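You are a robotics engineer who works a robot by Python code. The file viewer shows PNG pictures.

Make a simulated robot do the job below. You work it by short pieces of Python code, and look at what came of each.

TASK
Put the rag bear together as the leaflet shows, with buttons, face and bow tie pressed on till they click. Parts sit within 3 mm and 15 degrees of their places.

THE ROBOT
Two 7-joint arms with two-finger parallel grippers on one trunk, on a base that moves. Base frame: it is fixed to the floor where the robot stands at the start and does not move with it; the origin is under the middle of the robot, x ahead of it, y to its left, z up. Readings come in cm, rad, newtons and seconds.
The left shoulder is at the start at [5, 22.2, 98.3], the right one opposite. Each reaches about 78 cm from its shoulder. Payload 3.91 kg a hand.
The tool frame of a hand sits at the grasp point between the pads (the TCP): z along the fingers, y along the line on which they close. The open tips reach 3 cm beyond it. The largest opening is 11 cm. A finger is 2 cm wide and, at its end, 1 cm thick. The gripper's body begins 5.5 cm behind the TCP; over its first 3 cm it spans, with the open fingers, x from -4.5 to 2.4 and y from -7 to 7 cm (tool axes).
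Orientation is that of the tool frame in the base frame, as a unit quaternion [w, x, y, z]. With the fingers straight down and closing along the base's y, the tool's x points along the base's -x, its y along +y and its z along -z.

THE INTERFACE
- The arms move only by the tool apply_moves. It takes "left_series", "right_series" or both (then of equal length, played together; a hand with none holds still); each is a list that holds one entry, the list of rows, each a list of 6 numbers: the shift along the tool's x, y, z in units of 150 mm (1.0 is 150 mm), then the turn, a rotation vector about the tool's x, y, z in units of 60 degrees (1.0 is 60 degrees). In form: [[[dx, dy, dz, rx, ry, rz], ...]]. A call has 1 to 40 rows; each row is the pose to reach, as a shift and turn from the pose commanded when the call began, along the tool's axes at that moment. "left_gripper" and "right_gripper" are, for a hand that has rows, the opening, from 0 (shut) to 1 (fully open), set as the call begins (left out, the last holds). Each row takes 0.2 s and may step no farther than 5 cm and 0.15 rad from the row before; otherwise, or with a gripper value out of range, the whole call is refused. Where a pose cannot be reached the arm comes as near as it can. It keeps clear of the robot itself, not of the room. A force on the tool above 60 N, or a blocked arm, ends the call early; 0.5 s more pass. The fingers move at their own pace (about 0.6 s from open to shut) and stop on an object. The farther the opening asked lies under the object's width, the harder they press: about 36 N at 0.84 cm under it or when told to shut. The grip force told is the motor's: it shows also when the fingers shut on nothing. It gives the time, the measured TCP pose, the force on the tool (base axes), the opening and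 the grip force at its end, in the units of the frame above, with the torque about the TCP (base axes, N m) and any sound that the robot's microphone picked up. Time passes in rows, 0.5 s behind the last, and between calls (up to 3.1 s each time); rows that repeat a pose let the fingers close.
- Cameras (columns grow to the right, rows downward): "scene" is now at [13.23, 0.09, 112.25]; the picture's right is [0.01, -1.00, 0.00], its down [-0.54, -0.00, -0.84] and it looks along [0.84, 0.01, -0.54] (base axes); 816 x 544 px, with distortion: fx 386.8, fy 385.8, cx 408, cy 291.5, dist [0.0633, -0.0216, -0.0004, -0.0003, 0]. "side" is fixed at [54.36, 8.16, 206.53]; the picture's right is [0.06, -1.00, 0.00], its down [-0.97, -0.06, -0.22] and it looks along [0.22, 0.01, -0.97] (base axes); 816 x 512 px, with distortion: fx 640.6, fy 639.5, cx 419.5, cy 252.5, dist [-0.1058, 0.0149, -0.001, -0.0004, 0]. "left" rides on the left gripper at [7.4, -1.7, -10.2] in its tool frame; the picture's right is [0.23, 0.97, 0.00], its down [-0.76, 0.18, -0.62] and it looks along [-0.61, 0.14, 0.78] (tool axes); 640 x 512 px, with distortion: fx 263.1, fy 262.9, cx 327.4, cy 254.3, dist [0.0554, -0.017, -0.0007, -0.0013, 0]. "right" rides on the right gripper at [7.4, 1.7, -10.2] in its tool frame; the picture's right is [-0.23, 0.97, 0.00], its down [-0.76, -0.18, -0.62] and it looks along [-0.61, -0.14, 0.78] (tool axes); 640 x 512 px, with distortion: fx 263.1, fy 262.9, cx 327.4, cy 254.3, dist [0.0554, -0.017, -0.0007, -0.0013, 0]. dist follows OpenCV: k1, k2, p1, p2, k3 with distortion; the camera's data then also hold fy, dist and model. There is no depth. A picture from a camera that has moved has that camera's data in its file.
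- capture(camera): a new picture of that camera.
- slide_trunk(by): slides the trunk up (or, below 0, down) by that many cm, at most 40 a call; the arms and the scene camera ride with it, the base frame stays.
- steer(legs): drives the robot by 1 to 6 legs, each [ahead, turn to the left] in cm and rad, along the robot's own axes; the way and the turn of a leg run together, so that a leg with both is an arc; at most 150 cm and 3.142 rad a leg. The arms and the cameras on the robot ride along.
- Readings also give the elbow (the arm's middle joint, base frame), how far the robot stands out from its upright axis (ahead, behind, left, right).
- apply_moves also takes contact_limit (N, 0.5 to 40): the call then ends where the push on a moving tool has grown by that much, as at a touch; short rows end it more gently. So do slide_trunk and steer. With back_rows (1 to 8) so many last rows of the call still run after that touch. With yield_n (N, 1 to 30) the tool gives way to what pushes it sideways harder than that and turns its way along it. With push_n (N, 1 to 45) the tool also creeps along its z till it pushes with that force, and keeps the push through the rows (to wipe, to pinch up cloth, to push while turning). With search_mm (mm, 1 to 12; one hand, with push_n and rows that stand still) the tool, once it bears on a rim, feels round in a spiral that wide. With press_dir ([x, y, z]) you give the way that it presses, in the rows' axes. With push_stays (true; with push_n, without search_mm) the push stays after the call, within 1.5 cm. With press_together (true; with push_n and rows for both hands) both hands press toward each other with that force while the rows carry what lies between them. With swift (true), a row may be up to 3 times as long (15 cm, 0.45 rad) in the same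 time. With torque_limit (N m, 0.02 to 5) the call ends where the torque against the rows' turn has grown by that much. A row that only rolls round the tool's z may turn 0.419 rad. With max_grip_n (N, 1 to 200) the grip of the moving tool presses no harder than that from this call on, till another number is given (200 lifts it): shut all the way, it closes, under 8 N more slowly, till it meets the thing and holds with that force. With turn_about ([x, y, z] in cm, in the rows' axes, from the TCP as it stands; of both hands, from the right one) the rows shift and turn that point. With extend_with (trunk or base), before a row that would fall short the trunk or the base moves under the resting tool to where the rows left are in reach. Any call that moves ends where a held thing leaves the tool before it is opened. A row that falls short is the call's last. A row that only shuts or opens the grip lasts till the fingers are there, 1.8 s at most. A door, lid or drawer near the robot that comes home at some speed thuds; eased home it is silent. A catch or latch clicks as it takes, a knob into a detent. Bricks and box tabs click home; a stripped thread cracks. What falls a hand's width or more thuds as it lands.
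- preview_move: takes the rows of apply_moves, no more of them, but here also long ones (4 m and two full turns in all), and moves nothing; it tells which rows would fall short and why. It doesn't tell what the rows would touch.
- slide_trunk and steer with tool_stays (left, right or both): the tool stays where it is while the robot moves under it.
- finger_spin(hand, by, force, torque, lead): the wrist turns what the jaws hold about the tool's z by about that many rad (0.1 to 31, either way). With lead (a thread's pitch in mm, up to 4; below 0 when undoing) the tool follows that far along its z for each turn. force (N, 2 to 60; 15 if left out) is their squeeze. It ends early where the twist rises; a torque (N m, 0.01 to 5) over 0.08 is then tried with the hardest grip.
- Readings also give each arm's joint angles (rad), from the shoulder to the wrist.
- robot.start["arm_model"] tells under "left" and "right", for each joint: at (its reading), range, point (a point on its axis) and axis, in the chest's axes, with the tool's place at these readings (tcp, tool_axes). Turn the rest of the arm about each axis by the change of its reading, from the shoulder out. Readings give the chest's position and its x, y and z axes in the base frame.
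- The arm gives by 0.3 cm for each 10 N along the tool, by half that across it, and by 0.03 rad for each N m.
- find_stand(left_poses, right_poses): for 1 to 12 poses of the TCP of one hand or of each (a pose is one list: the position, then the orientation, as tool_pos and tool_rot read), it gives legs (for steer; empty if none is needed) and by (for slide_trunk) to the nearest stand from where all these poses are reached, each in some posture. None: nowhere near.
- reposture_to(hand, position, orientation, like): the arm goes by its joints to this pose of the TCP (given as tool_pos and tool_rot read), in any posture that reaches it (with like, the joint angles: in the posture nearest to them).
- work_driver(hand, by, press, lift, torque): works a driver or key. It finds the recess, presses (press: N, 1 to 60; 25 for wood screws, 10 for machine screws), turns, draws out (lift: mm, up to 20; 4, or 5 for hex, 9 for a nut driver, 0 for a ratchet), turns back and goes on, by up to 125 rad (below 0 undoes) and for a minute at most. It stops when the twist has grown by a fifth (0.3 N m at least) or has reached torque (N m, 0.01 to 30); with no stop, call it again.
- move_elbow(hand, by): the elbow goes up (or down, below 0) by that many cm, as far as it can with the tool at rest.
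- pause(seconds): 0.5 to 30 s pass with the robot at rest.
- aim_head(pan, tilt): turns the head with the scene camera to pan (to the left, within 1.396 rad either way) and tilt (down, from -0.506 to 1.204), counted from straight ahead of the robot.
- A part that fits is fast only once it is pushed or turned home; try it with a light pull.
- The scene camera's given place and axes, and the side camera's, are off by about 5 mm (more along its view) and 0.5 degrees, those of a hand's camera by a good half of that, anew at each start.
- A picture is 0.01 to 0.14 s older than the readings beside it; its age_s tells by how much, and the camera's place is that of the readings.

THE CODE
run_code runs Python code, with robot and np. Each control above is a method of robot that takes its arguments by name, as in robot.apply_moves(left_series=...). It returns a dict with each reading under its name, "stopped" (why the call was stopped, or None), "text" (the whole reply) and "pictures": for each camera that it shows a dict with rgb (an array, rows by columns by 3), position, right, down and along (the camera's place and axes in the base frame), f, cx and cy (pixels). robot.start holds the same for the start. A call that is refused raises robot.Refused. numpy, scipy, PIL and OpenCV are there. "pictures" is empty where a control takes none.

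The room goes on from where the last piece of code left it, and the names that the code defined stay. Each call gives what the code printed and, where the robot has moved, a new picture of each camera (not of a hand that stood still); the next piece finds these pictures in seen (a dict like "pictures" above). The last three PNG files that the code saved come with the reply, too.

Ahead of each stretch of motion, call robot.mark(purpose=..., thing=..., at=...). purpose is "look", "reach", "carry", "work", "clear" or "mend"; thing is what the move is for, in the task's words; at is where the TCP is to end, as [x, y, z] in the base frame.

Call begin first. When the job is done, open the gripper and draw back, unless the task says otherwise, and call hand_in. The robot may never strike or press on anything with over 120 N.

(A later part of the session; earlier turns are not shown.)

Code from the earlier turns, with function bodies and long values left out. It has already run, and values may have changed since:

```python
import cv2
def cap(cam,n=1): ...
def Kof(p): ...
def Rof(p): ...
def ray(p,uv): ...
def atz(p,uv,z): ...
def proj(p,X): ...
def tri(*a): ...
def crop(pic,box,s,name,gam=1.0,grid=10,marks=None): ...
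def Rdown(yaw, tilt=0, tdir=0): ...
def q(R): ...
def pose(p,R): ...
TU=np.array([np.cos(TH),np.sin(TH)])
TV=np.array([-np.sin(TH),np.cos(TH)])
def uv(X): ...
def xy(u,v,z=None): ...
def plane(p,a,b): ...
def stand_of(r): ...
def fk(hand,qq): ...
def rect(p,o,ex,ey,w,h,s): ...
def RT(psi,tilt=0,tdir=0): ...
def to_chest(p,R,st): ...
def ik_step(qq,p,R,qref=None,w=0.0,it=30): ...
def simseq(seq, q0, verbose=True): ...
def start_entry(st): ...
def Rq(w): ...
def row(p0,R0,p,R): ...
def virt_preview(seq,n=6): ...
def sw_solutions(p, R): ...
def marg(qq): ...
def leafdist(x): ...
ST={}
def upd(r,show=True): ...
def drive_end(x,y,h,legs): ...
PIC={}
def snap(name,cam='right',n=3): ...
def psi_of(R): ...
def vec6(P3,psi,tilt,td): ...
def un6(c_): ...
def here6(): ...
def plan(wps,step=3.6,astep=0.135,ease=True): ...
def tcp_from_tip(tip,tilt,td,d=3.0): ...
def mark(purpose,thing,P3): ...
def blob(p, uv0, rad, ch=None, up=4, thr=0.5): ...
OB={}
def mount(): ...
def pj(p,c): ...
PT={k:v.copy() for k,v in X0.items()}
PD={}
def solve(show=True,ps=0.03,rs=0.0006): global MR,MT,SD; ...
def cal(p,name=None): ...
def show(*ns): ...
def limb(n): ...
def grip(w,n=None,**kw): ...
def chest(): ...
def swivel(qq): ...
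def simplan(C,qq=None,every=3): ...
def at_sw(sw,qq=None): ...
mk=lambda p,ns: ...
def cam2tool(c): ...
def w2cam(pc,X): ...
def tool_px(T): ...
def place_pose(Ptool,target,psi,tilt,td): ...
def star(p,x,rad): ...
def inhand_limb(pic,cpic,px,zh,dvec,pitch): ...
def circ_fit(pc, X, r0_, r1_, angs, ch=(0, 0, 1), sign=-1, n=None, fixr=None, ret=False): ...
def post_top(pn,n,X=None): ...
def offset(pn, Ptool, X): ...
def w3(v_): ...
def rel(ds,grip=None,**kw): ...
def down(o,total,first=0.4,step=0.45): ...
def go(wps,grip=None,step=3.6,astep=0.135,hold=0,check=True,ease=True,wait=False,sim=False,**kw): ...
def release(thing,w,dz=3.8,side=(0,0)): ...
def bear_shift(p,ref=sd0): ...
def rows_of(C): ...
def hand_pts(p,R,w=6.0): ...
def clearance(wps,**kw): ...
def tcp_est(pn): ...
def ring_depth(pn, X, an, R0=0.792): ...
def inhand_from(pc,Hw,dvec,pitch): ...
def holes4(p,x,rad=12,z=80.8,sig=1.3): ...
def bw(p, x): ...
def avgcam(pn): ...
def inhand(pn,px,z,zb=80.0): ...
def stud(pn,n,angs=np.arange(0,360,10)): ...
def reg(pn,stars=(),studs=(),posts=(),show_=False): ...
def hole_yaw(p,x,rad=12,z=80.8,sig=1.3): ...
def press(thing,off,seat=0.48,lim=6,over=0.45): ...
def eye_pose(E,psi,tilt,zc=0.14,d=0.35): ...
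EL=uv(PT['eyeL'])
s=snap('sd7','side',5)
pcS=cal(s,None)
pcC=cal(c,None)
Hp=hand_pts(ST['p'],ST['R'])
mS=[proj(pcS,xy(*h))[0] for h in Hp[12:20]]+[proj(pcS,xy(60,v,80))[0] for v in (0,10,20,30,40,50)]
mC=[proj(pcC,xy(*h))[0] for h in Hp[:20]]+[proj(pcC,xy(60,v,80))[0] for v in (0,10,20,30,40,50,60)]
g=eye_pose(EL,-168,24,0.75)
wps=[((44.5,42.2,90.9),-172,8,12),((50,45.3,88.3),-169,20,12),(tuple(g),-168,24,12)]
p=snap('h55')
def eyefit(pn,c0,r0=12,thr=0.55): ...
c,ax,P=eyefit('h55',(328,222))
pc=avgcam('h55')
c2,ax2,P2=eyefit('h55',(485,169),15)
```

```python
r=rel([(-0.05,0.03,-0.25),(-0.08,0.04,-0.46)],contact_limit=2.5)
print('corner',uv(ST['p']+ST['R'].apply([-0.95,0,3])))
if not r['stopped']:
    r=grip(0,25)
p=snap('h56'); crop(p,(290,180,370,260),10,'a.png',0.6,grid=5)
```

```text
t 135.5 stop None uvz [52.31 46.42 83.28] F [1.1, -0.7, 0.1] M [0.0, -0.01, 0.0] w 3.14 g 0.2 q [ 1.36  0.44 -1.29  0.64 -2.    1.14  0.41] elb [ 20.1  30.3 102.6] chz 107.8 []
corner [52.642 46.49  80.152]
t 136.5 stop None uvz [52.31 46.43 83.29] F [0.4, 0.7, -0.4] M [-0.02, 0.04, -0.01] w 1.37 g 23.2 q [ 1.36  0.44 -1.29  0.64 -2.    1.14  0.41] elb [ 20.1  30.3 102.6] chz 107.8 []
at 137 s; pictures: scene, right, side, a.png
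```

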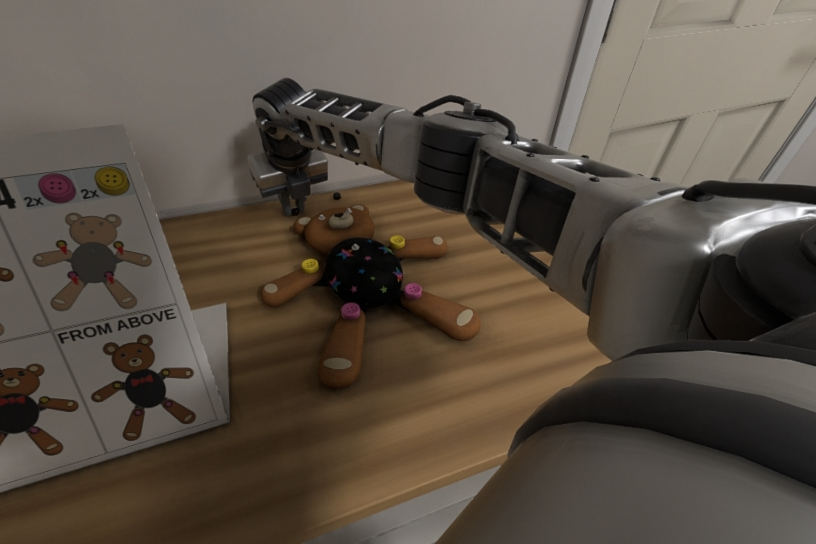

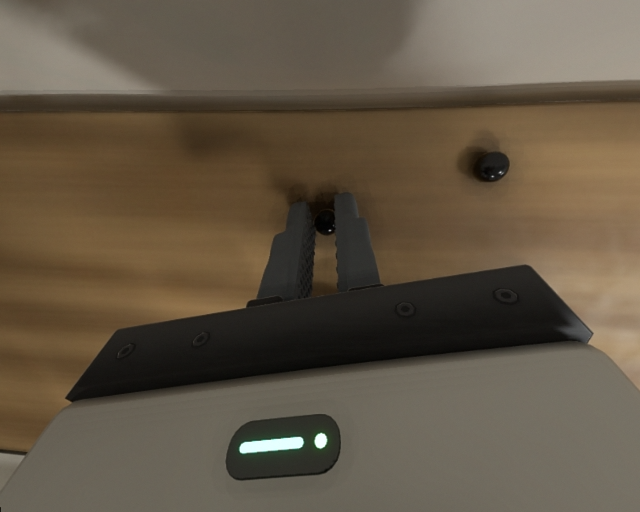

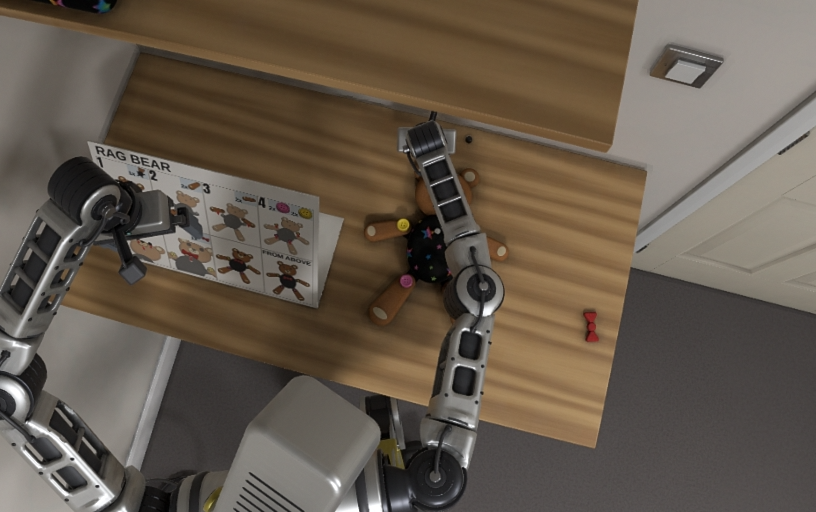

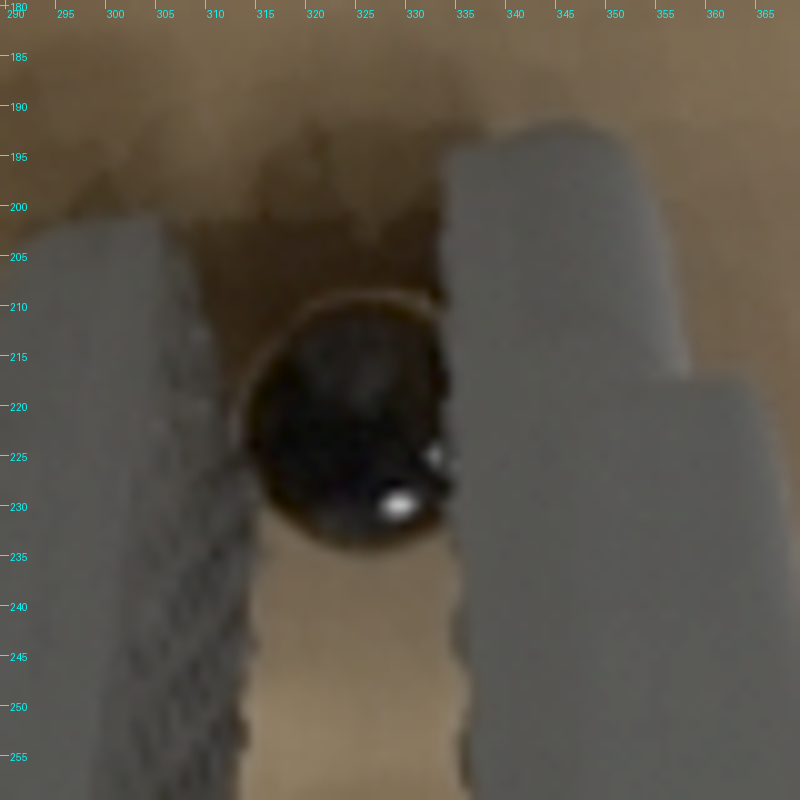

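```python
top,Pe=inhand('h56',(326.2,222.0),80.4);print(top,Pe)
print('tool',psi_of(ST['R']),ST['psi'])
# mouth marks on the fitted muzzle as further landmarks
for pn,o in {'h54':[(324.6,203.3),(311.6,207.5),(338.2,202.0)],'h53':[(325.8,230.0),(310.7,234.3),(341.9,228.3)]}.items():
    for n,x in zip(['nJ','nA','nB'],o):
        OB[(pn,n)]=(x,0.6)
        if n not in PT: PT[n]=atz(cal(PIC[pn],pn),x,85.45)
solve(ps=0.1,rs=0.002,show=False);print({k:(uv(PT[k]).round(2),SD[k].round(2)) for k in ['nJ','nA','nB','sEL','sER']})
pp=place_pose(Pe,PT['sEL']+[0,0,0.45+1.2],-168,24,12);print(pp)
p0=uv(ST['p'])
wps=[(tuple(p0+[-0.5,-0.1,3.0]),-168,24,12),((48.0,44.7,89.3),-168,24,12),(tuple(pp),-168,24,12)]
clearance(wps,step=2.4)
```

```text
[-0.527  0.011  2.945] [-0.688  0.011  3.312]
tool (np.float64(-167.96250857164927), np.float64(23.76514847476912), np.float64(11.949997941256054)) -167.99999999999997
{'nJ': (array([40.24, 40.06, 85.64]), array([0.28, 0.11, 0.51])), 'nA': (array([39.98, 40.94, 85.52]), array([0.28, 0.14, 0.51])), 'nB': (array([40.15, 39.19, 85.5 ]), array([0.29, 0.08, 0.52])), 'sEL': (array([43.48, 42.7 , 84.01]), array([0.04, 0.04, 0.1 ])), 'sER': (array([43.9 , 38.11, 84.01]), array([0.04, 0.04, 0.1 ]))}
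[42.778 42.559 88.963]
0 [  52.   46.   85. -168.   23.    5.] wrist 21.7 fore 20.6 hand 22.5 maxu 58.8 tipz 81.5 bodyz 87.9 elb [ 20.  30. 103.] j [0.46 0.67 1.17 0.43] 0.0
1 [  52.   46.   87. -168.   23.    5.] wrist 21.0 fore 20.5 hand 21.0 maxu 58.1 tipz 83.8 bodyz 90.1 elb [ 20.  29. 104.] j [0.51 0.78 1.23 0.48] 0.0
2 [  50.   46.   89. -168.   23.    5.] wrist 20.3 fore 20.3 hand 19.3 maxu 56.6 tipz 85.4 bodyz 91.7 elb [ 20.  26. 104.] j [0.6  0.95 1.28 0.55] 0.0
3 [  48.   45.   89. -168.   23.    5.] wrist 19.7 fore 19.7 hand 18.0 maxu 54.6 tipz 86.2 bodyz 92.5 elb [ 19.  24. 104.] j [0.69 1.12 1.32 0.63] 0.0
4 [  46.   44.   89. -168.   23.    5.] wrist 19.3 fore 19.3 hand 17.0 maxu 52.4 tipz 86.1 bodyz 92.4 elb [ 19.  21. 104.] j [0.77 1.27 1.35 0.7 ] 0.0
5 [  44.   43.   89. -168.   23.    5.] wrist 19.1 fore 19.1 hand 16.2 maxu 50.2 tipz 85.9 bodyz 92.2 elb [ 18.  19. 104.] j [0.84 1.41 1.36 0.76] 0.0
6 [  43.   43.   89. -168.   23.    5.] wrist 19.1 fore 19.1 hand 16.0 maxu 49.4 tipz 85.8 bodyz 92.1 elb [ 18.  18. 104.] j [0.87 1.46 1.37 0.79] 0.0
at 137 s; pictures: none, as the robot has not moved
```

```python
mark('carry','left eye',pp)
r=go(wps,step=2.4)
p=snap('h57'); crop(p,(250,150,450,310),4.5,'a.png',0.7)
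```

```text
t 138.3 stop None uvz [42.7  42.62 88.9 ] F [0.2, -0.1, 0.1] M [0.03, 0.0, -0.01] w 1.37 g 23.4 q [ 1.35  0.87 -1.29  1.47 -2.03  1.37  0.79] elb [ 17.6  18.2 103.9] chz 107.8 []
at 138 s; pictures: scene, right, side, a.png
```

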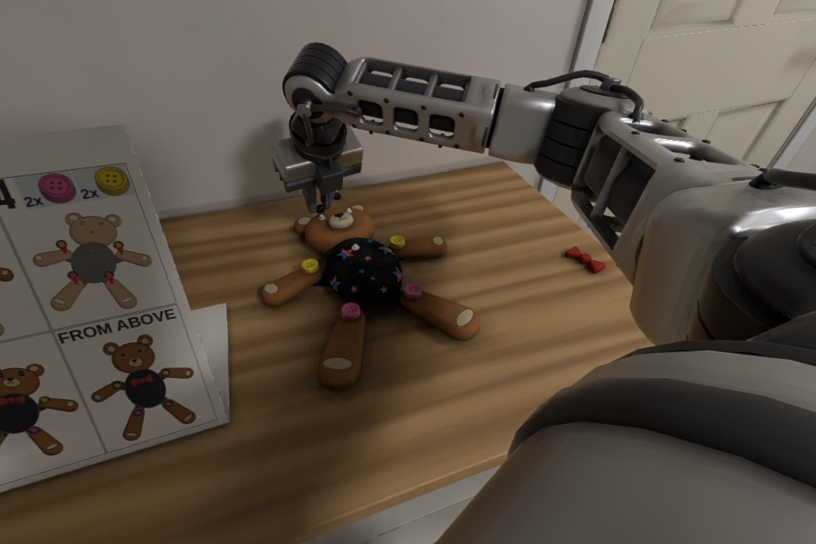

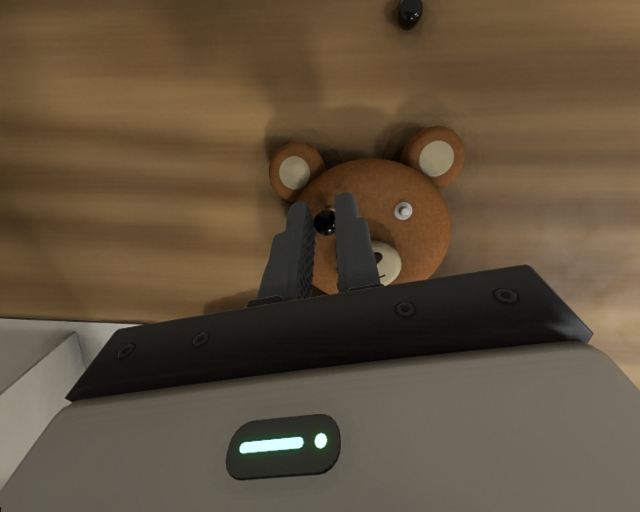

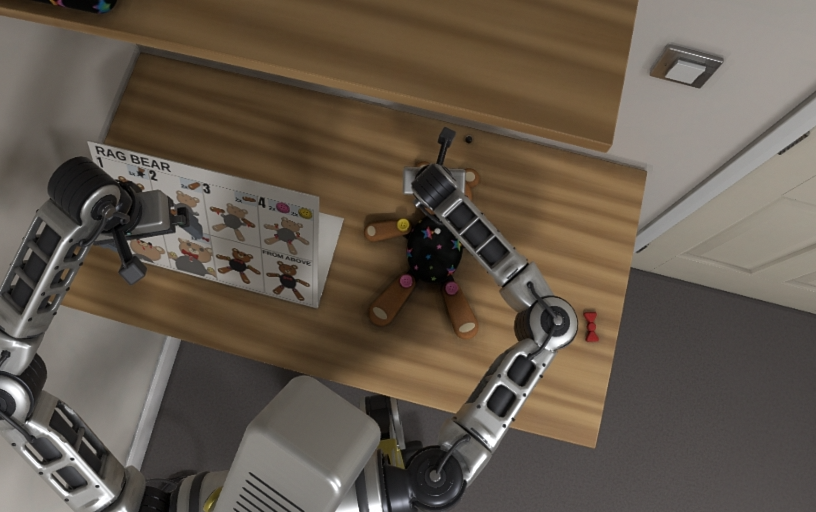

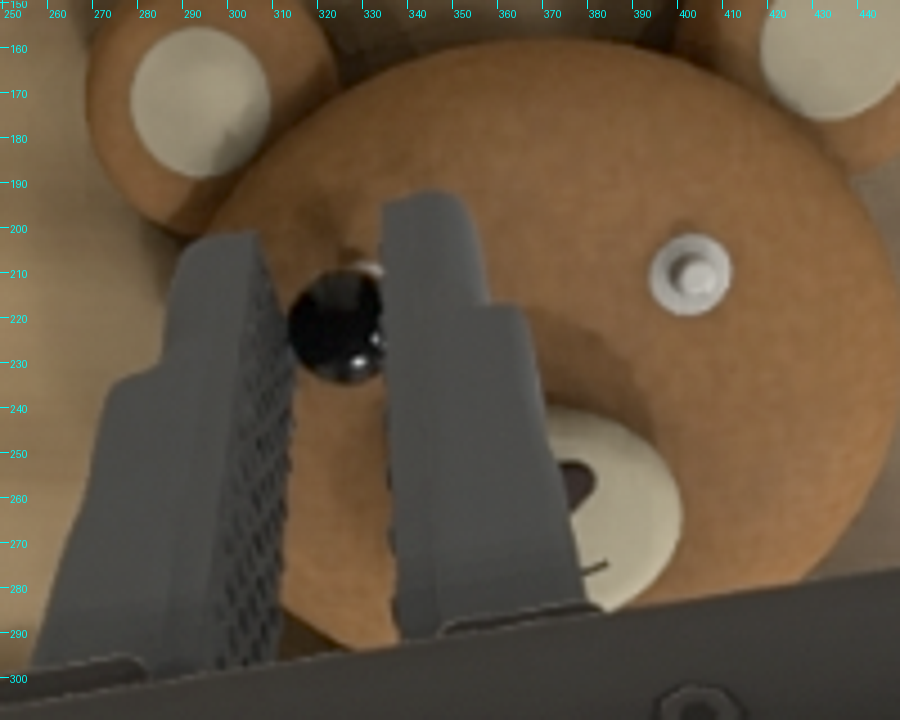

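```python
def earfit(pn,n):
    p=PIC[pn];pc=cal(p,pn if pn in PD else None);x=proj(pc,PT[n])[0]
    im=p['rgb'].astype(float);m=((im[...,2]>0.62*im[...,0])&(im[...,0]>70)).astype(np.uint8)
    k,L=cv2.connectedComponents(m);l=L[int(x[1]),int(x[0])];ys,xs=np.nonzero(L==l)
    X=np.array([atz(pc,(a,b),PT[n][2]) for a,b in zip(xs[::3],ys[::3])])
    cnt=max(cv2.findContours((L==l).astype(np.uint8),cv2.RETR_EXTERNAL,cv2.CHAIN_APPROX_NONE)[0],key=len)[:,0]
    Xc=np.array([atz(pc,c_,PT[n][2]) for c_ in cnt]);e=cv2.fitEllipse((Xc[:,:2]*10).astype(np.float32))
    return tuple(proj(pc,np.r_[np.array(e[0])/10,PT[n][2]])[0]),np.array(e[1])/10,x
for pn in ['h54','h57']:
    for n in ['earL','earR']:
        o=earfit(pn,n);print(pn,n,np.round(o[0],1),o[1].round(2),o[2].round(1));OB[(pn,n)]=(o[0],0.6)
OB[('h57','nB')]=((384.3,274.7),0.7)
reg('h57',studs=('sER',))
off=offset('h57',Pe,PT['sEL']+[0,0,0.42]);print(off)
pc=cal(PIC['h57'],'h57')
ring=[proj(pc,PT['sEL']+0.55*np.array([np.cos(a),np.sin(a),0]))[0] for a in np.arange(0,6.28,0.5)]
ring2=[proj(pc,PT['sER']+0.55*np.array([np.cos(a),np.sin(a),0]))[0] for a in np.arange(0,6.28,0.5)]
crop(PIC['h57'],(305,195,420,245),8.5,'a.png',0.8,marks=ring+ring2)
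print({k:(uv(PT[k]).round(2)) for k in ['sEL','sER','earL','earR']})
```

```text
h54 earL [223.1  94.8] [1.93 2.13] [222.4  94.5]
h54 earR [381.8  52.7] [2.09 2.1 ] [382.7  51.9]
h57 earL [293.4 171.8] [1.89 2.12] [293.8 170.8]
h57 earR [435.7 158.4] [2.07 2.09] [437.1 157.2]
{'earL': [0.1, -0.1], 'earR': [0.2, -0.0], 'nB': [-0.0, -0.1], 'sER': [-0.1, 0.0]} [ 0.02 -0.04 -0.01]
[ 0.095 -0.075 -1.186]
{'sEL': array([43.48, 42.7 , 84.  ]), 'sER': array([43.9 , 38.12, 84.  ]), 'earL': array([46.31, 45.42, 82.26]), 'earR': array([47.11, 35.98, 82.26])}
at 138 s; pictures: a.png
```

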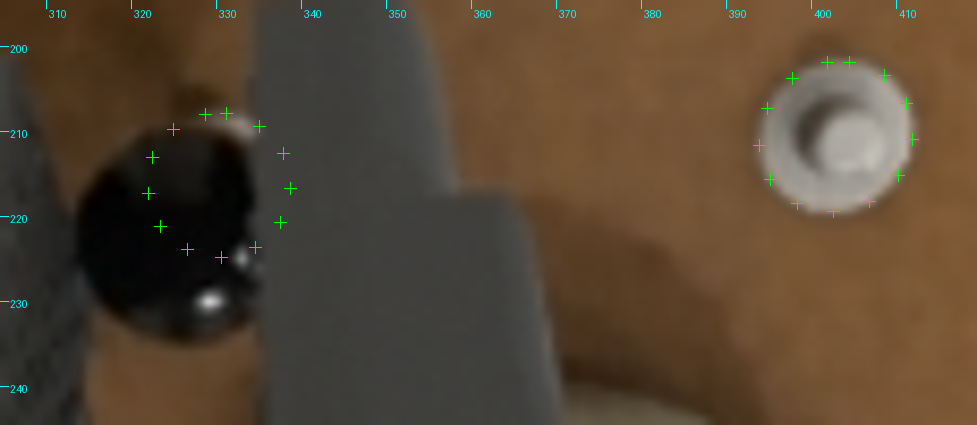

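```python
r=press('left eye',off,seat=0.42,lim=7,over=0.45)
p=snap('h58'); crop(p,(250,150,450,310),4.5,'a.png',0.7)
```

```text
t 140.6 stop stopped in row 8 (right hand): the force on the tool changed by as much as was asked; the commanded pose now lies on the row's line, as far along as the tool got uvz [42.74 42.45 87.52] F [0.5, 0.1, 3.1] M [0.01, 0.03, 0.03] w 1.37 g 23.4 q [ 1.32  0.87 -1.29  1.46 -2.04  1.34  0.79] elb [ 17.6  18.3 103.2] chz 107.79 ['heard: snap']
went 1.38 of 1.61
at 141 s; pictures: scene, right, side, a.png
```

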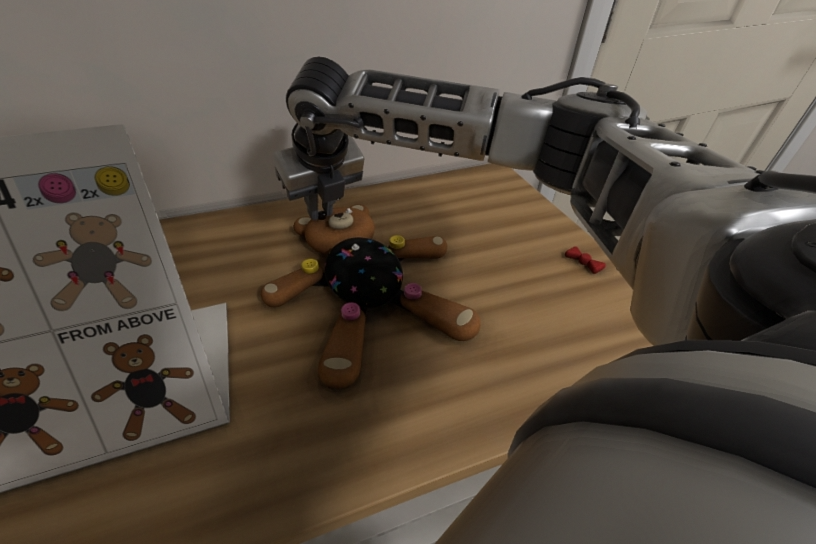

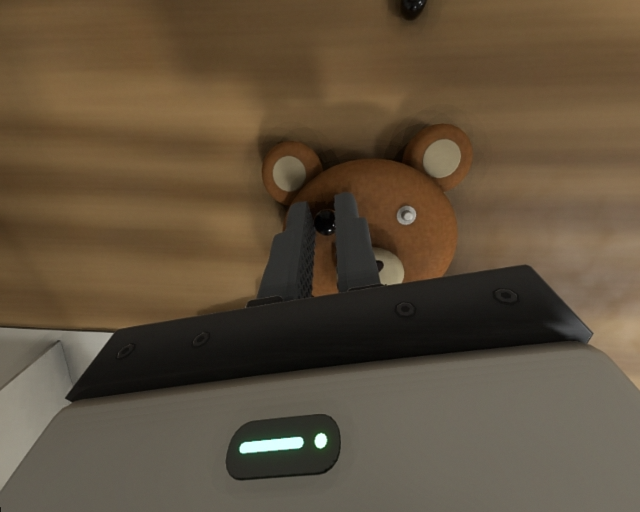

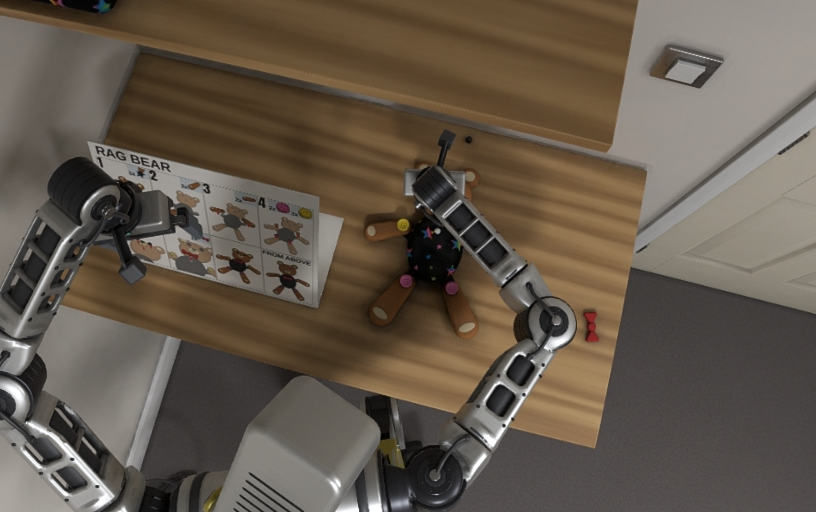

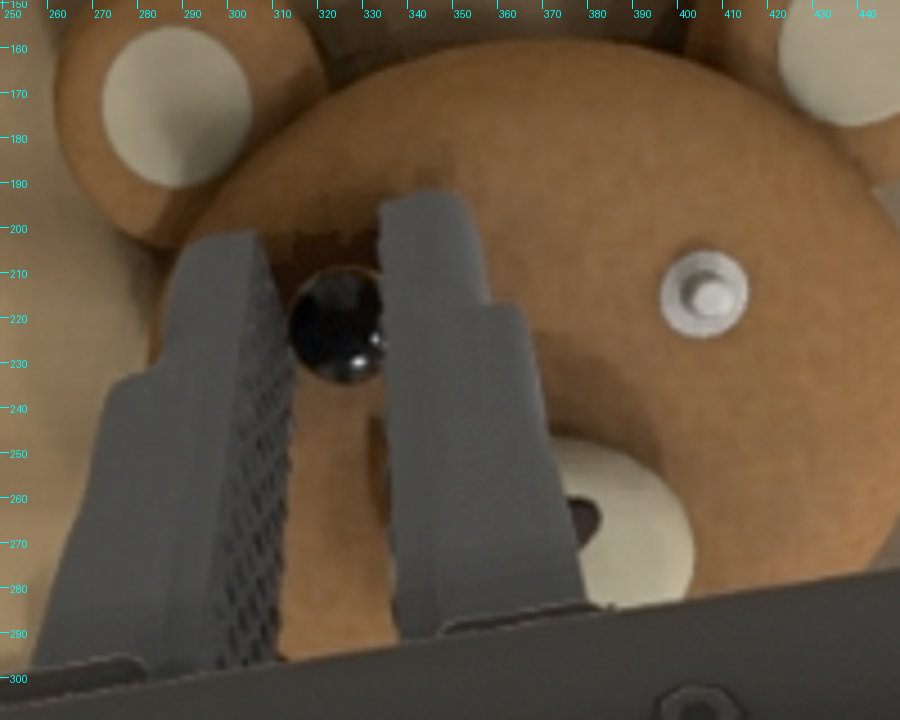

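```python
r=release('left eye',2.7,2.6,side=(0.5,0))
p=snap('h59'); crop(p,(250,130,450,290),4.5,'a.png',0.7)
ER=np.array([55.93,38.06,80.4]);g=eye_pose(ER,-175,31,0.8);print(g)
wps=[((48.5,40.8,90.0),-171,28,9),((53.3,38.6,87.6),-174,31,6),(tuple(g),-175,31,5)]
clearance(wps,step=2.6)
```

```text
t 142.1 stop None uvz [43.34 42.53 90.12] F [-0.4, 0.2, 0.3] M [-0.02, 0.01, -0.03] w 2.67 g 0.0 q [ 1.37  0.86 -1.27  1.44 -2.01  1.39  0.76] elb [ 18.   18.4 104. ] chz 107.8 []
[54.853 37.966 83.861]
0 [  45.   42.   90. -169.   25.    5.] wrist 20.1 fore 20.1 hand 17.1 maxu 51.1 tipz 87.0 bodyz 93.1 elb [ 18.  19. 104.] j [0.84 1.38 1.36 0.74] 0.0
1 [  47.   41.   90. -170.   27.    5.] wrist 21.6 fore 21.6 hand 19.1 maxu 53.1 tipz 86.9 bodyz 92.8 elb [ 18.  20. 104.] j [0.82 1.28 1.31 0.7 ] 0.0
2 [  50.   40.   90. -172.   29.    4.] wrist 23.2 fore 23.2 hand 21.3 maxu 55.1 tipz 86.7 bodyz 92.4 elb [ 18.  21. 104.] j [0.79 1.17 1.26 0.65] 0.0
3 [  52.   39.   89. -173.   30.    4.] wrist 24.9 fore 24.9 hand 23.7 maxu 56.8 tipz 85.7 bodyz 91.2 elb [ 19.  21. 104.] j [0.75 1.05 1.19 0.61] 0.0
4 [  54.   38.   87. -174.   31.    3.] wrist 26.4 fore 26.3 hand 26.1 maxu 58.4 tipz 84.1 bodyz 89.5 elb [ 19.  23. 103.] j [0.71 0.92 1.12 0.56] 0.0
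5 [  55.   38.   85. -175.   31.    3.] wrist 27.6 fore 27.1 hand 28.0 maxu 59.4 tipz 81.8 bodyz 87.2 elb [ 19.  24. 102.] j [0.66 0.81 1.06 0.52] 0.0
6 [  55.   38.   84. -175.   31.    3.] wrist 27.9 fore 27.3 hand 28.6 maxu 59.6 tipz 80.8 bodyz 86.2 elb [ 19.  25. 102.] j [0.64 0.77 1.04 0.51] 0.0
at 142 s; pictures: scene, right, side, a.png
```

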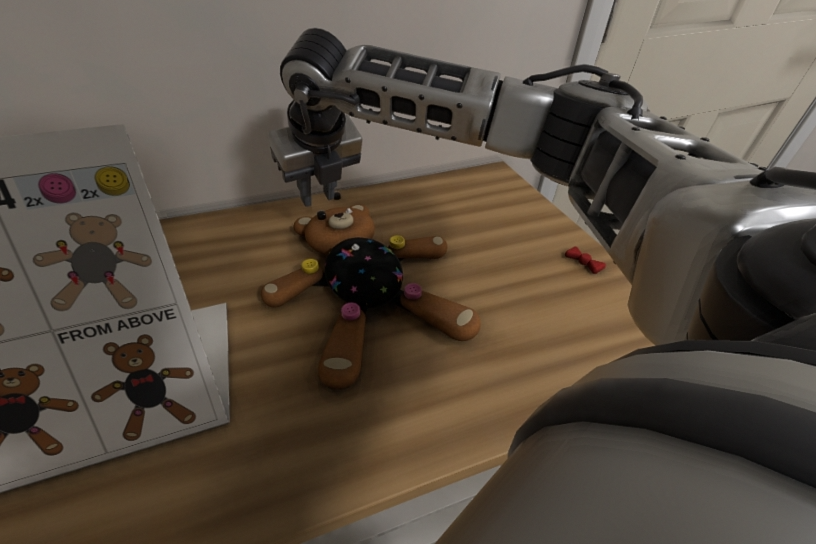

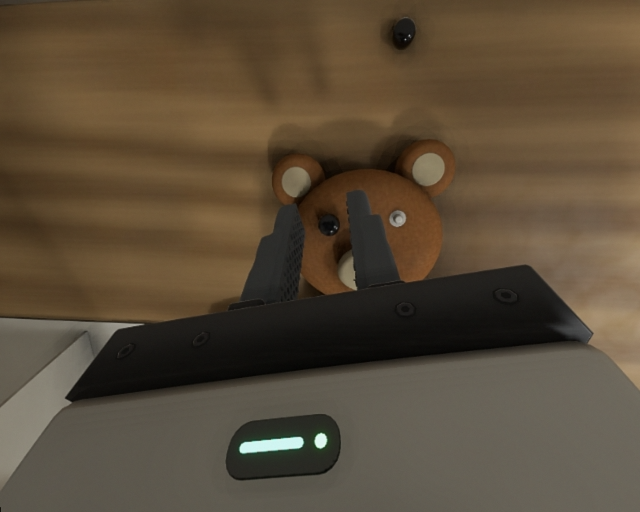

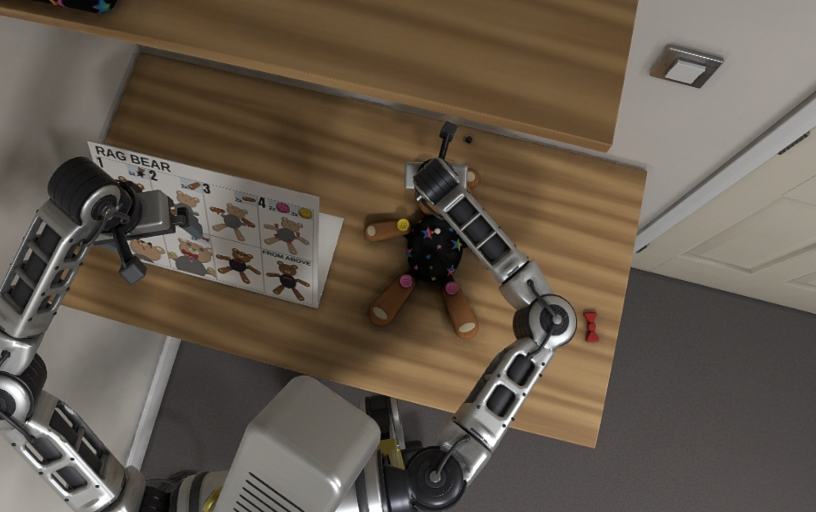

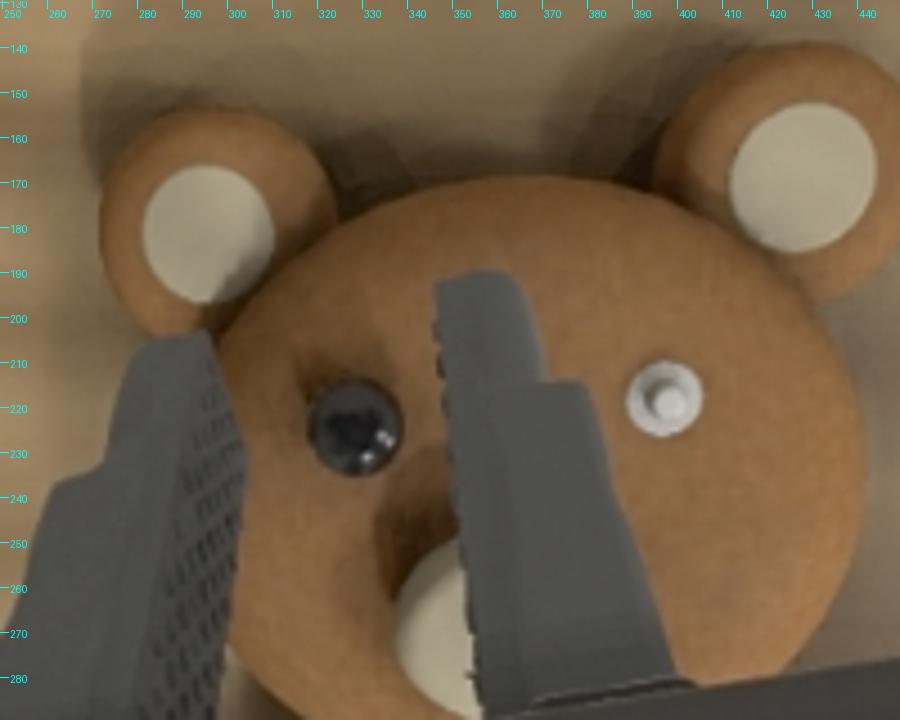

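```python
pc=avgcam('h55');print([uv(atz(pc,x,80)).round(1) for x in [(200,114.5),(330,113),(480,109.5)]])
mark('reach','right eye',eye_pose(ER,-175,31))
r=go(wps,step=2.6,grip=3.1)
p=snap('h60'); crop(p,(290,180,370,260),10,'a.png',0.6,grid=5)
print('corner',uv(ST['p']+ST['R'].apply([-0.95,0,3])),psi_of(ST['R']))
```

```text
[array([58.8, 53.6, 80. ]), array([58.8, 46.3, 80. ]), array([58.8, 38.5, 80. ])]
t 143.8 stop None uvz [54.71 38.02 83.78] F [-0.4, -0.6, 0.4] M [0.02, -0.04, 0.03] w 3.11 g 0.1 q [ 1.31  0.65 -1.26  0.78 -2.07  1.04  0.51] elb [ 19.2  24.4 101.6] chz 107.8 []
corner [55.437 38.088 80.719] (np.float64(184.91825567542733), np.float64(31.0203500198709), np.float64(5.046646995681637))
at 144 s; pictures: scene, right, side, a.png
```

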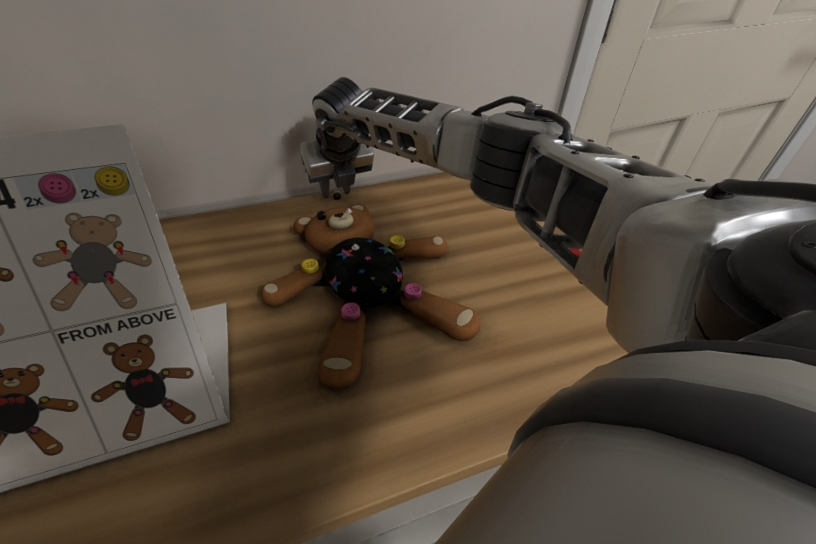

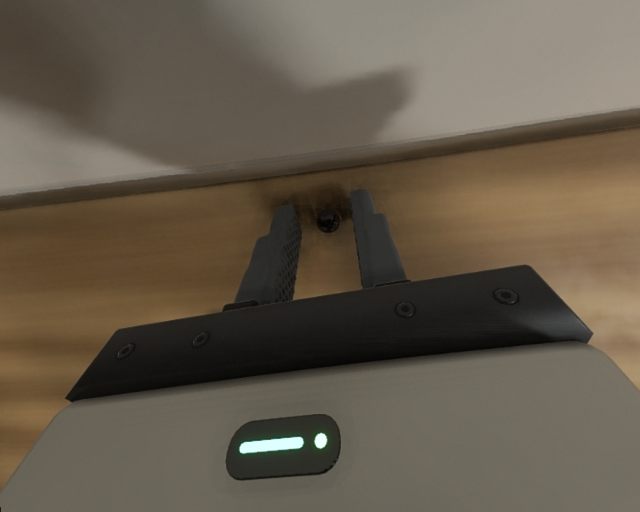

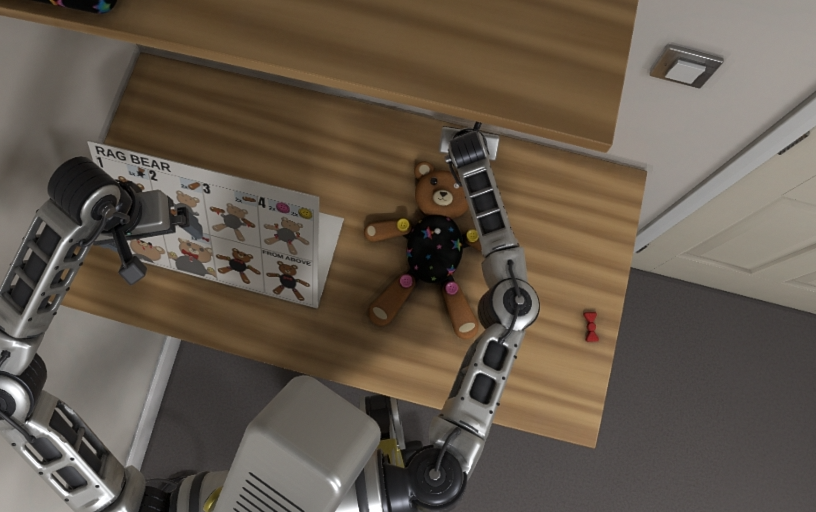

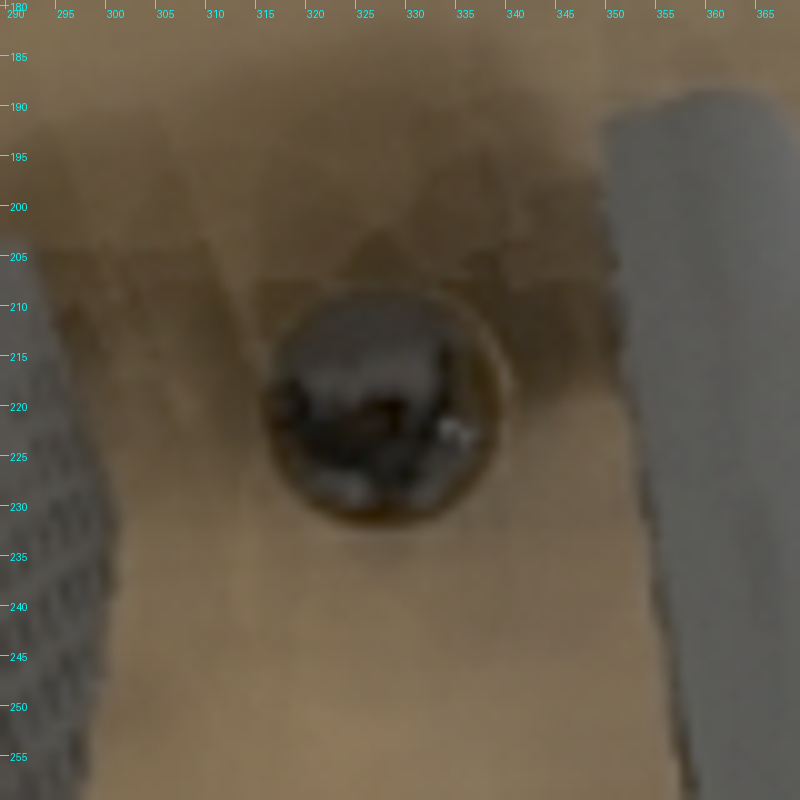

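```python
pc=avgcam('h60');X=atz(pc,(327.8,220.3),80.4);Xt=cam2tool(w2cam(pc,X));print(uv(X),Xt)
dv_=ST['R'].apply(Xt-np.array([-0.95,0,3]));print('corner->eye',dv_[:2]@TU,dv_[:2]@TV,dv_[2])
```

```text
[55.913 38.03  80.4  ] [-0.731  0.059  3.452]
corner->eye 0.42370835929823836 -0.022152153120577004 -0.2743905509031204
at 144 s; pictures: none, as the robot has not moved
```

```python
r=rel([(0.07,-0.02,-0.3),(0.12,-0.02,-0.56)],contact_limit=2.5)
print('corner',uv(ST['p']+ST['R'].apply([-0.95,0,3])))
if not r['stopped']:
    r=grip(0,25)
p=snap('h61'); crop(p,(290,180,370,260),10,'a.png',0.6,grid=5)
```

```text
t 144.6 stop None uvz [54.96 37.97 83.25] F [0.0, 0.3, 0.4] M [0.01, -0.01, -0.01] w 3.11 g 0.0 q [ 1.3   0.64 -1.26  0.75 -2.07  1.02  0.5 ] elb [ 19.2  24.6 101.9] chz 107.8 []
corner [55.691 38.035 80.189]
t 145.9 stop None uvz [54.91 38.   83.24] F [0.2, 1.4, 0.0] M [-0.01, -0.01, 0.0] w 1.38 g 21.5 q [ 1.3   0.64 -1.26  0.76 -2.07  1.02  0.5 ] elb [ 19.2  24.3 102. ] chz 107.8 []
at 146 s; pictures: scene, right, side, a.png
```

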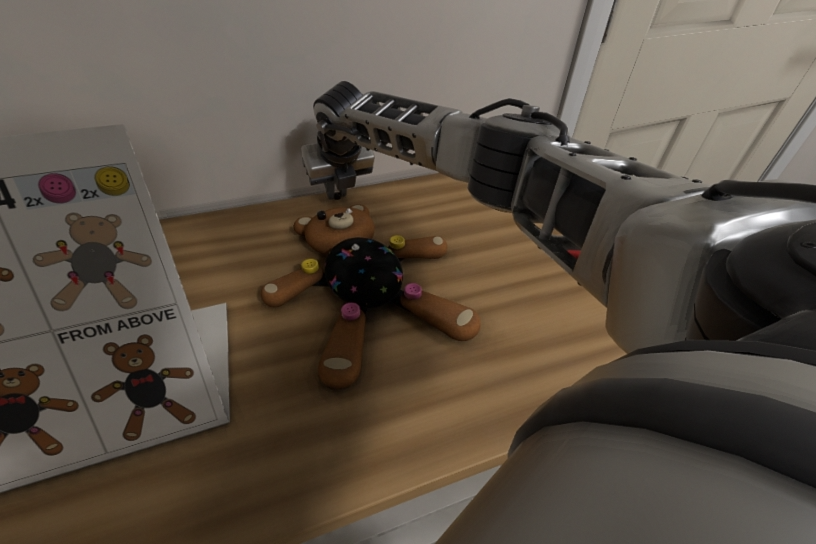

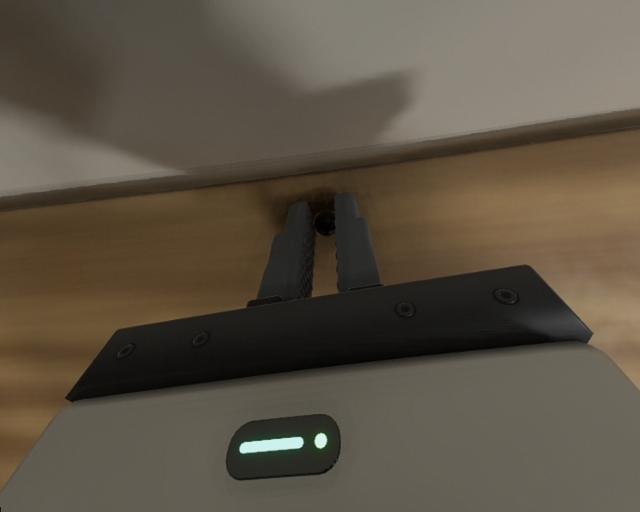

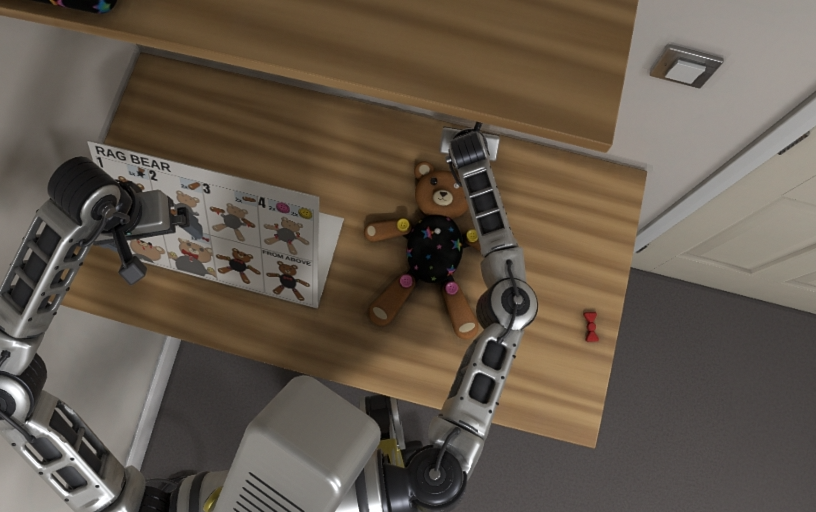

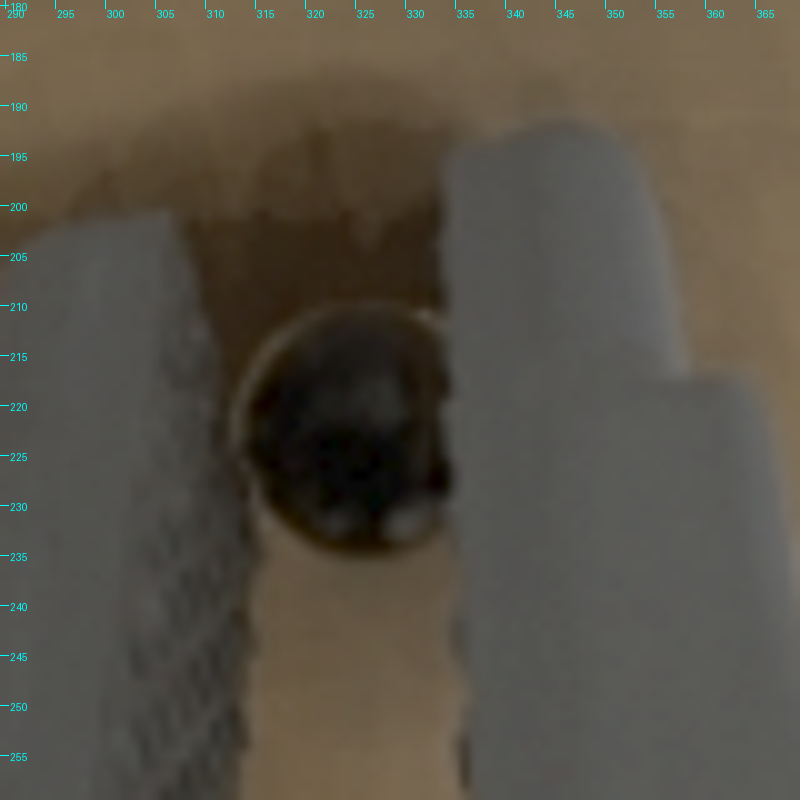

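```python
top,Pe=inhand('h61',(326.2,222.7),80.4);print(top,Pe)
pp=place_pose(Pe,PT['sER']+[0,0,0.45+1.2],-175,31,5);print(pp)
p0=uv(ST['p'])
wps=[(tuple(p0+[-0.8,0,3.0]),-175,31,5),((49.0,38.0,89.3),-175,31,5),(tuple(pp),-175,31,5)]
clearance(wps,step=2.6)
mark('carry','right eye',pp)
r=go(wps,step=2.6)
p=snap('h62'); crop(p,(200,150,400,310),4.5,'a.png',0.7)
```

```text
[-0.601 -0.007  2.998] [-0.807 -0.007  3.341]
[42.875 38.019 88.925]
0 [  55.   38.   85. -175.   31.    3.] wrist 27.6 fore 27.2 hand 28.1 maxu 59.4 tipz 81.7 bodyz 87.1 elb [ 19.  24. 102.] j [0.66 0.8  1.06 0.52] 0.0
1 [  54.   38.   87. -175.   31.    3.] wrist 26.6 fore 26.5 hand 26.3 maxu 58.3 tipz 83.9 bodyz 89.4 elb [ 19.  22. 103.] j [0.72 0.93 1.13 0.57] 0.0
2 [  51.   38.   89. -175.   31.    3.] wrist 25.4 fore 25.4 hand 24.3 maxu 56.2 tipz 85.5 bodyz 90.9 elb [ 18.  20. 104.] j [0.8  1.1  1.19 0.66] 0.0
3 [  49.   38.   89. -175.   31.    3.] wrist 24.2 fore 24.2 hand 22.5 maxu 53.8 tipz 86.2 bodyz 91.6 elb [ 18.  18. 104.] j [0.87 1.27 1.24 0.75] 0.0
4 [  46.   38.   89. -175.   31.    3.] wrist 23.2 fore 23.2 hand 21.0 maxu 51.2 tipz 86.2 bodyz 91.6 elb [ 17.  16. 104.] j [0.93 1.42 1.27 0.83] 0.0
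5 [  44.   38.   89. -175.   31.    3.] wrist 22.4 fore 22.4 hand 19.6 maxu 48.6 tipz 86.0 bodyz 91.4 elb [ 16.  15. 104.] j [0.99 1.56 1.29 0.91] 0.0
6 [  43.   38.   89. -175.   31.    3.] wrist 22.1 fore 22.1 hand 19.1 maxu 47.6 tipz 85.8 bodyz 91.3 elb [ 16.  14. 104.] j [1.01 1.61 1.3  0.94] 0.0
t 147.7 stop None uvz [42.79 37.72 88.81] F [-0.1, 0.5, -0.6] M [0.0, -0.02, 0.01] w 1.38 g 21.1 q [ 1.28  1.02 -1.26  1.61 -2.15  1.31  0.94] elb [ 15.5  14.1 103.6] chz 107.8 []
at 148 s; pictures: scene, right, side, a.png
```

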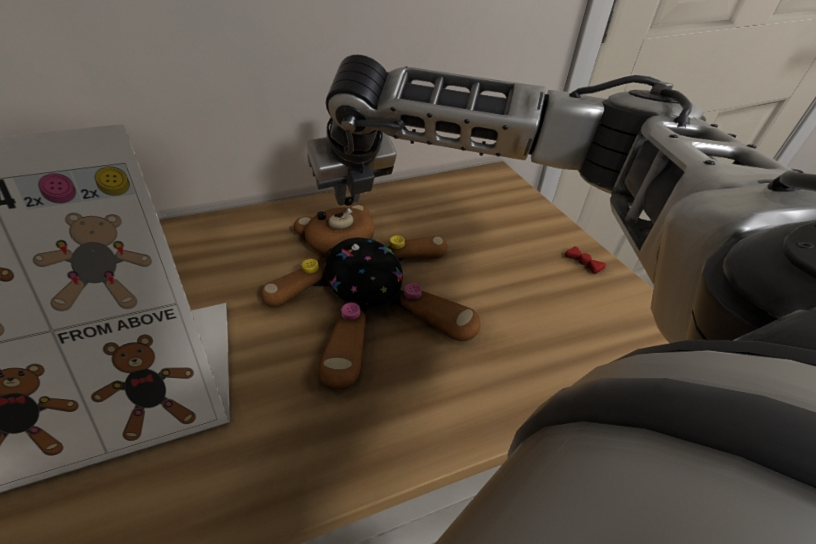

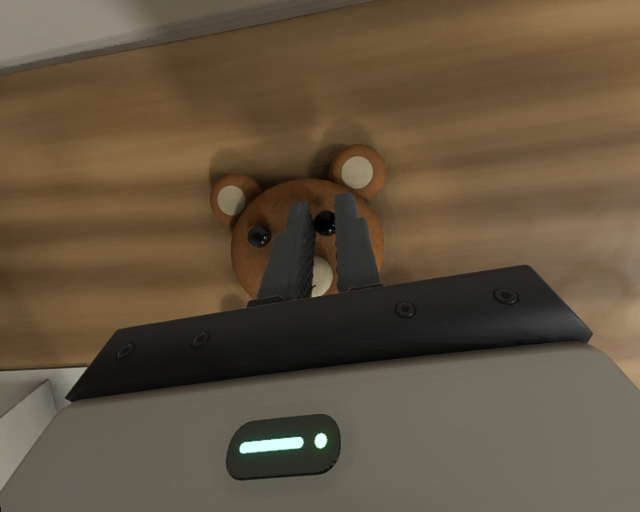

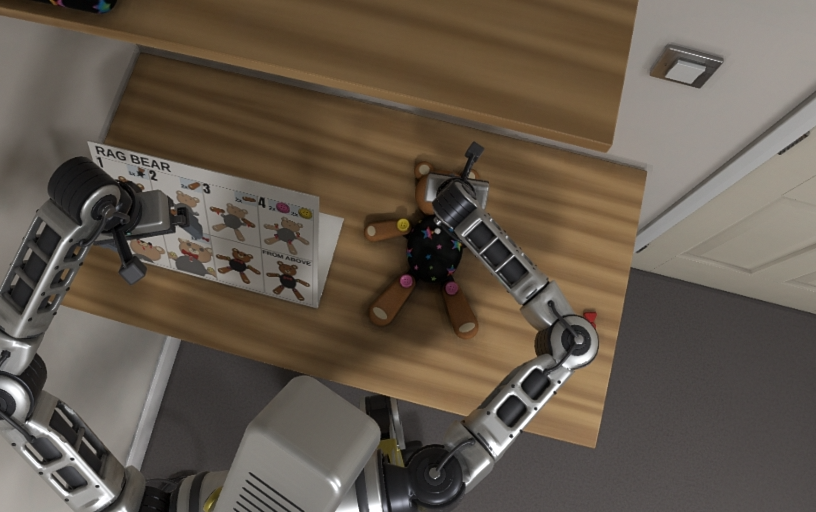

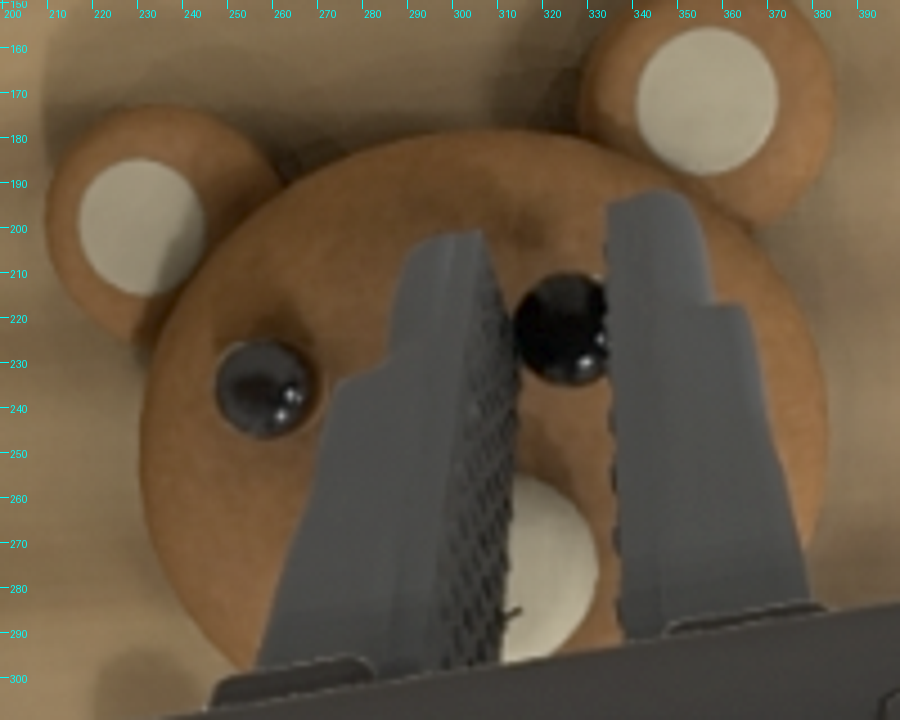

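```python
for pn in ['h59','h62']:
    for n in ['earL','earR']:
        o=earfit(pn,n);print(pn,n,np.round(o[0],1),o[1].round(2),o[2].round(1));OB[(pn,n)]=(o[0],0.5)
PT['eLon']=PT['sEL']+[0,0,0.65]
OB[('h59','eLon')]=((328.0,224.2),0.6);OB[('h62','eLon')]=((257.7,235.5),0.6)
reg('h59',studs=('sER',))
OB[('h62','nB')]=((315.3,284.5),0.8)
reg('h62')
print({k:(uv(PT[k]).round(2)) for k in ['sEL','sER','eLon']})
off=offset('h62',Pe,PT['sER']+[0,0,0.42]);print(off)
pc=cal(PIC['h62'],'h62')
ring=[proj(pc,PT['sER']+0.55*np.array([np.cos(a),np.sin(a),0]))[0] for a in np.arange(0,6.28,0.5)]
ring2=[proj(pc,PT['sEL']+[0,0,0.65]+0.75*np.array([np.cos(a),np.sin(a),0]))[0] for a in np.arange(0,6.28,0.5)]
crop(PIC['h62'],(240,200,345,255),9,'a.png',0.8,marks=ring+ring2)
```

```text
h59 earL [295.2 181.1] [1.89 2.13] [296.2 180.8]
h59 earR [427.7 169.2] [2.07 2.1 ] [429.5 168.9]
h62 earL [229.8 199.3] [1.77 2.13] [230.9 198.8]
h62 earR [356.5 172.2] [2.06 2.08] [357.7 171.2]
{'earL': [-0.1, 0.0], 'earR': [0.2, 0.1], 'eLon': [0.1, -0.1], 'sER': [-0.0, 0.0]} [ 0.06 -0.   -0.03]
{'earL': [0.2, 0.0], 'earR': [-0.0, -0.3], 'eLon': [-0.0, 0.1], 'nB': [-0.1, 0.3]} [ 0.05 -0.02 -0.02]
{'sEL': array([43.48, 42.71, 84.  ]), 'sER': array([43.9 , 38.13, 83.99]), 'eLon': array([43.52, 42.76, 84.7 ])}
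[ 0.011  0.108 -1.173]
at 148 s; pictures: a.png
```

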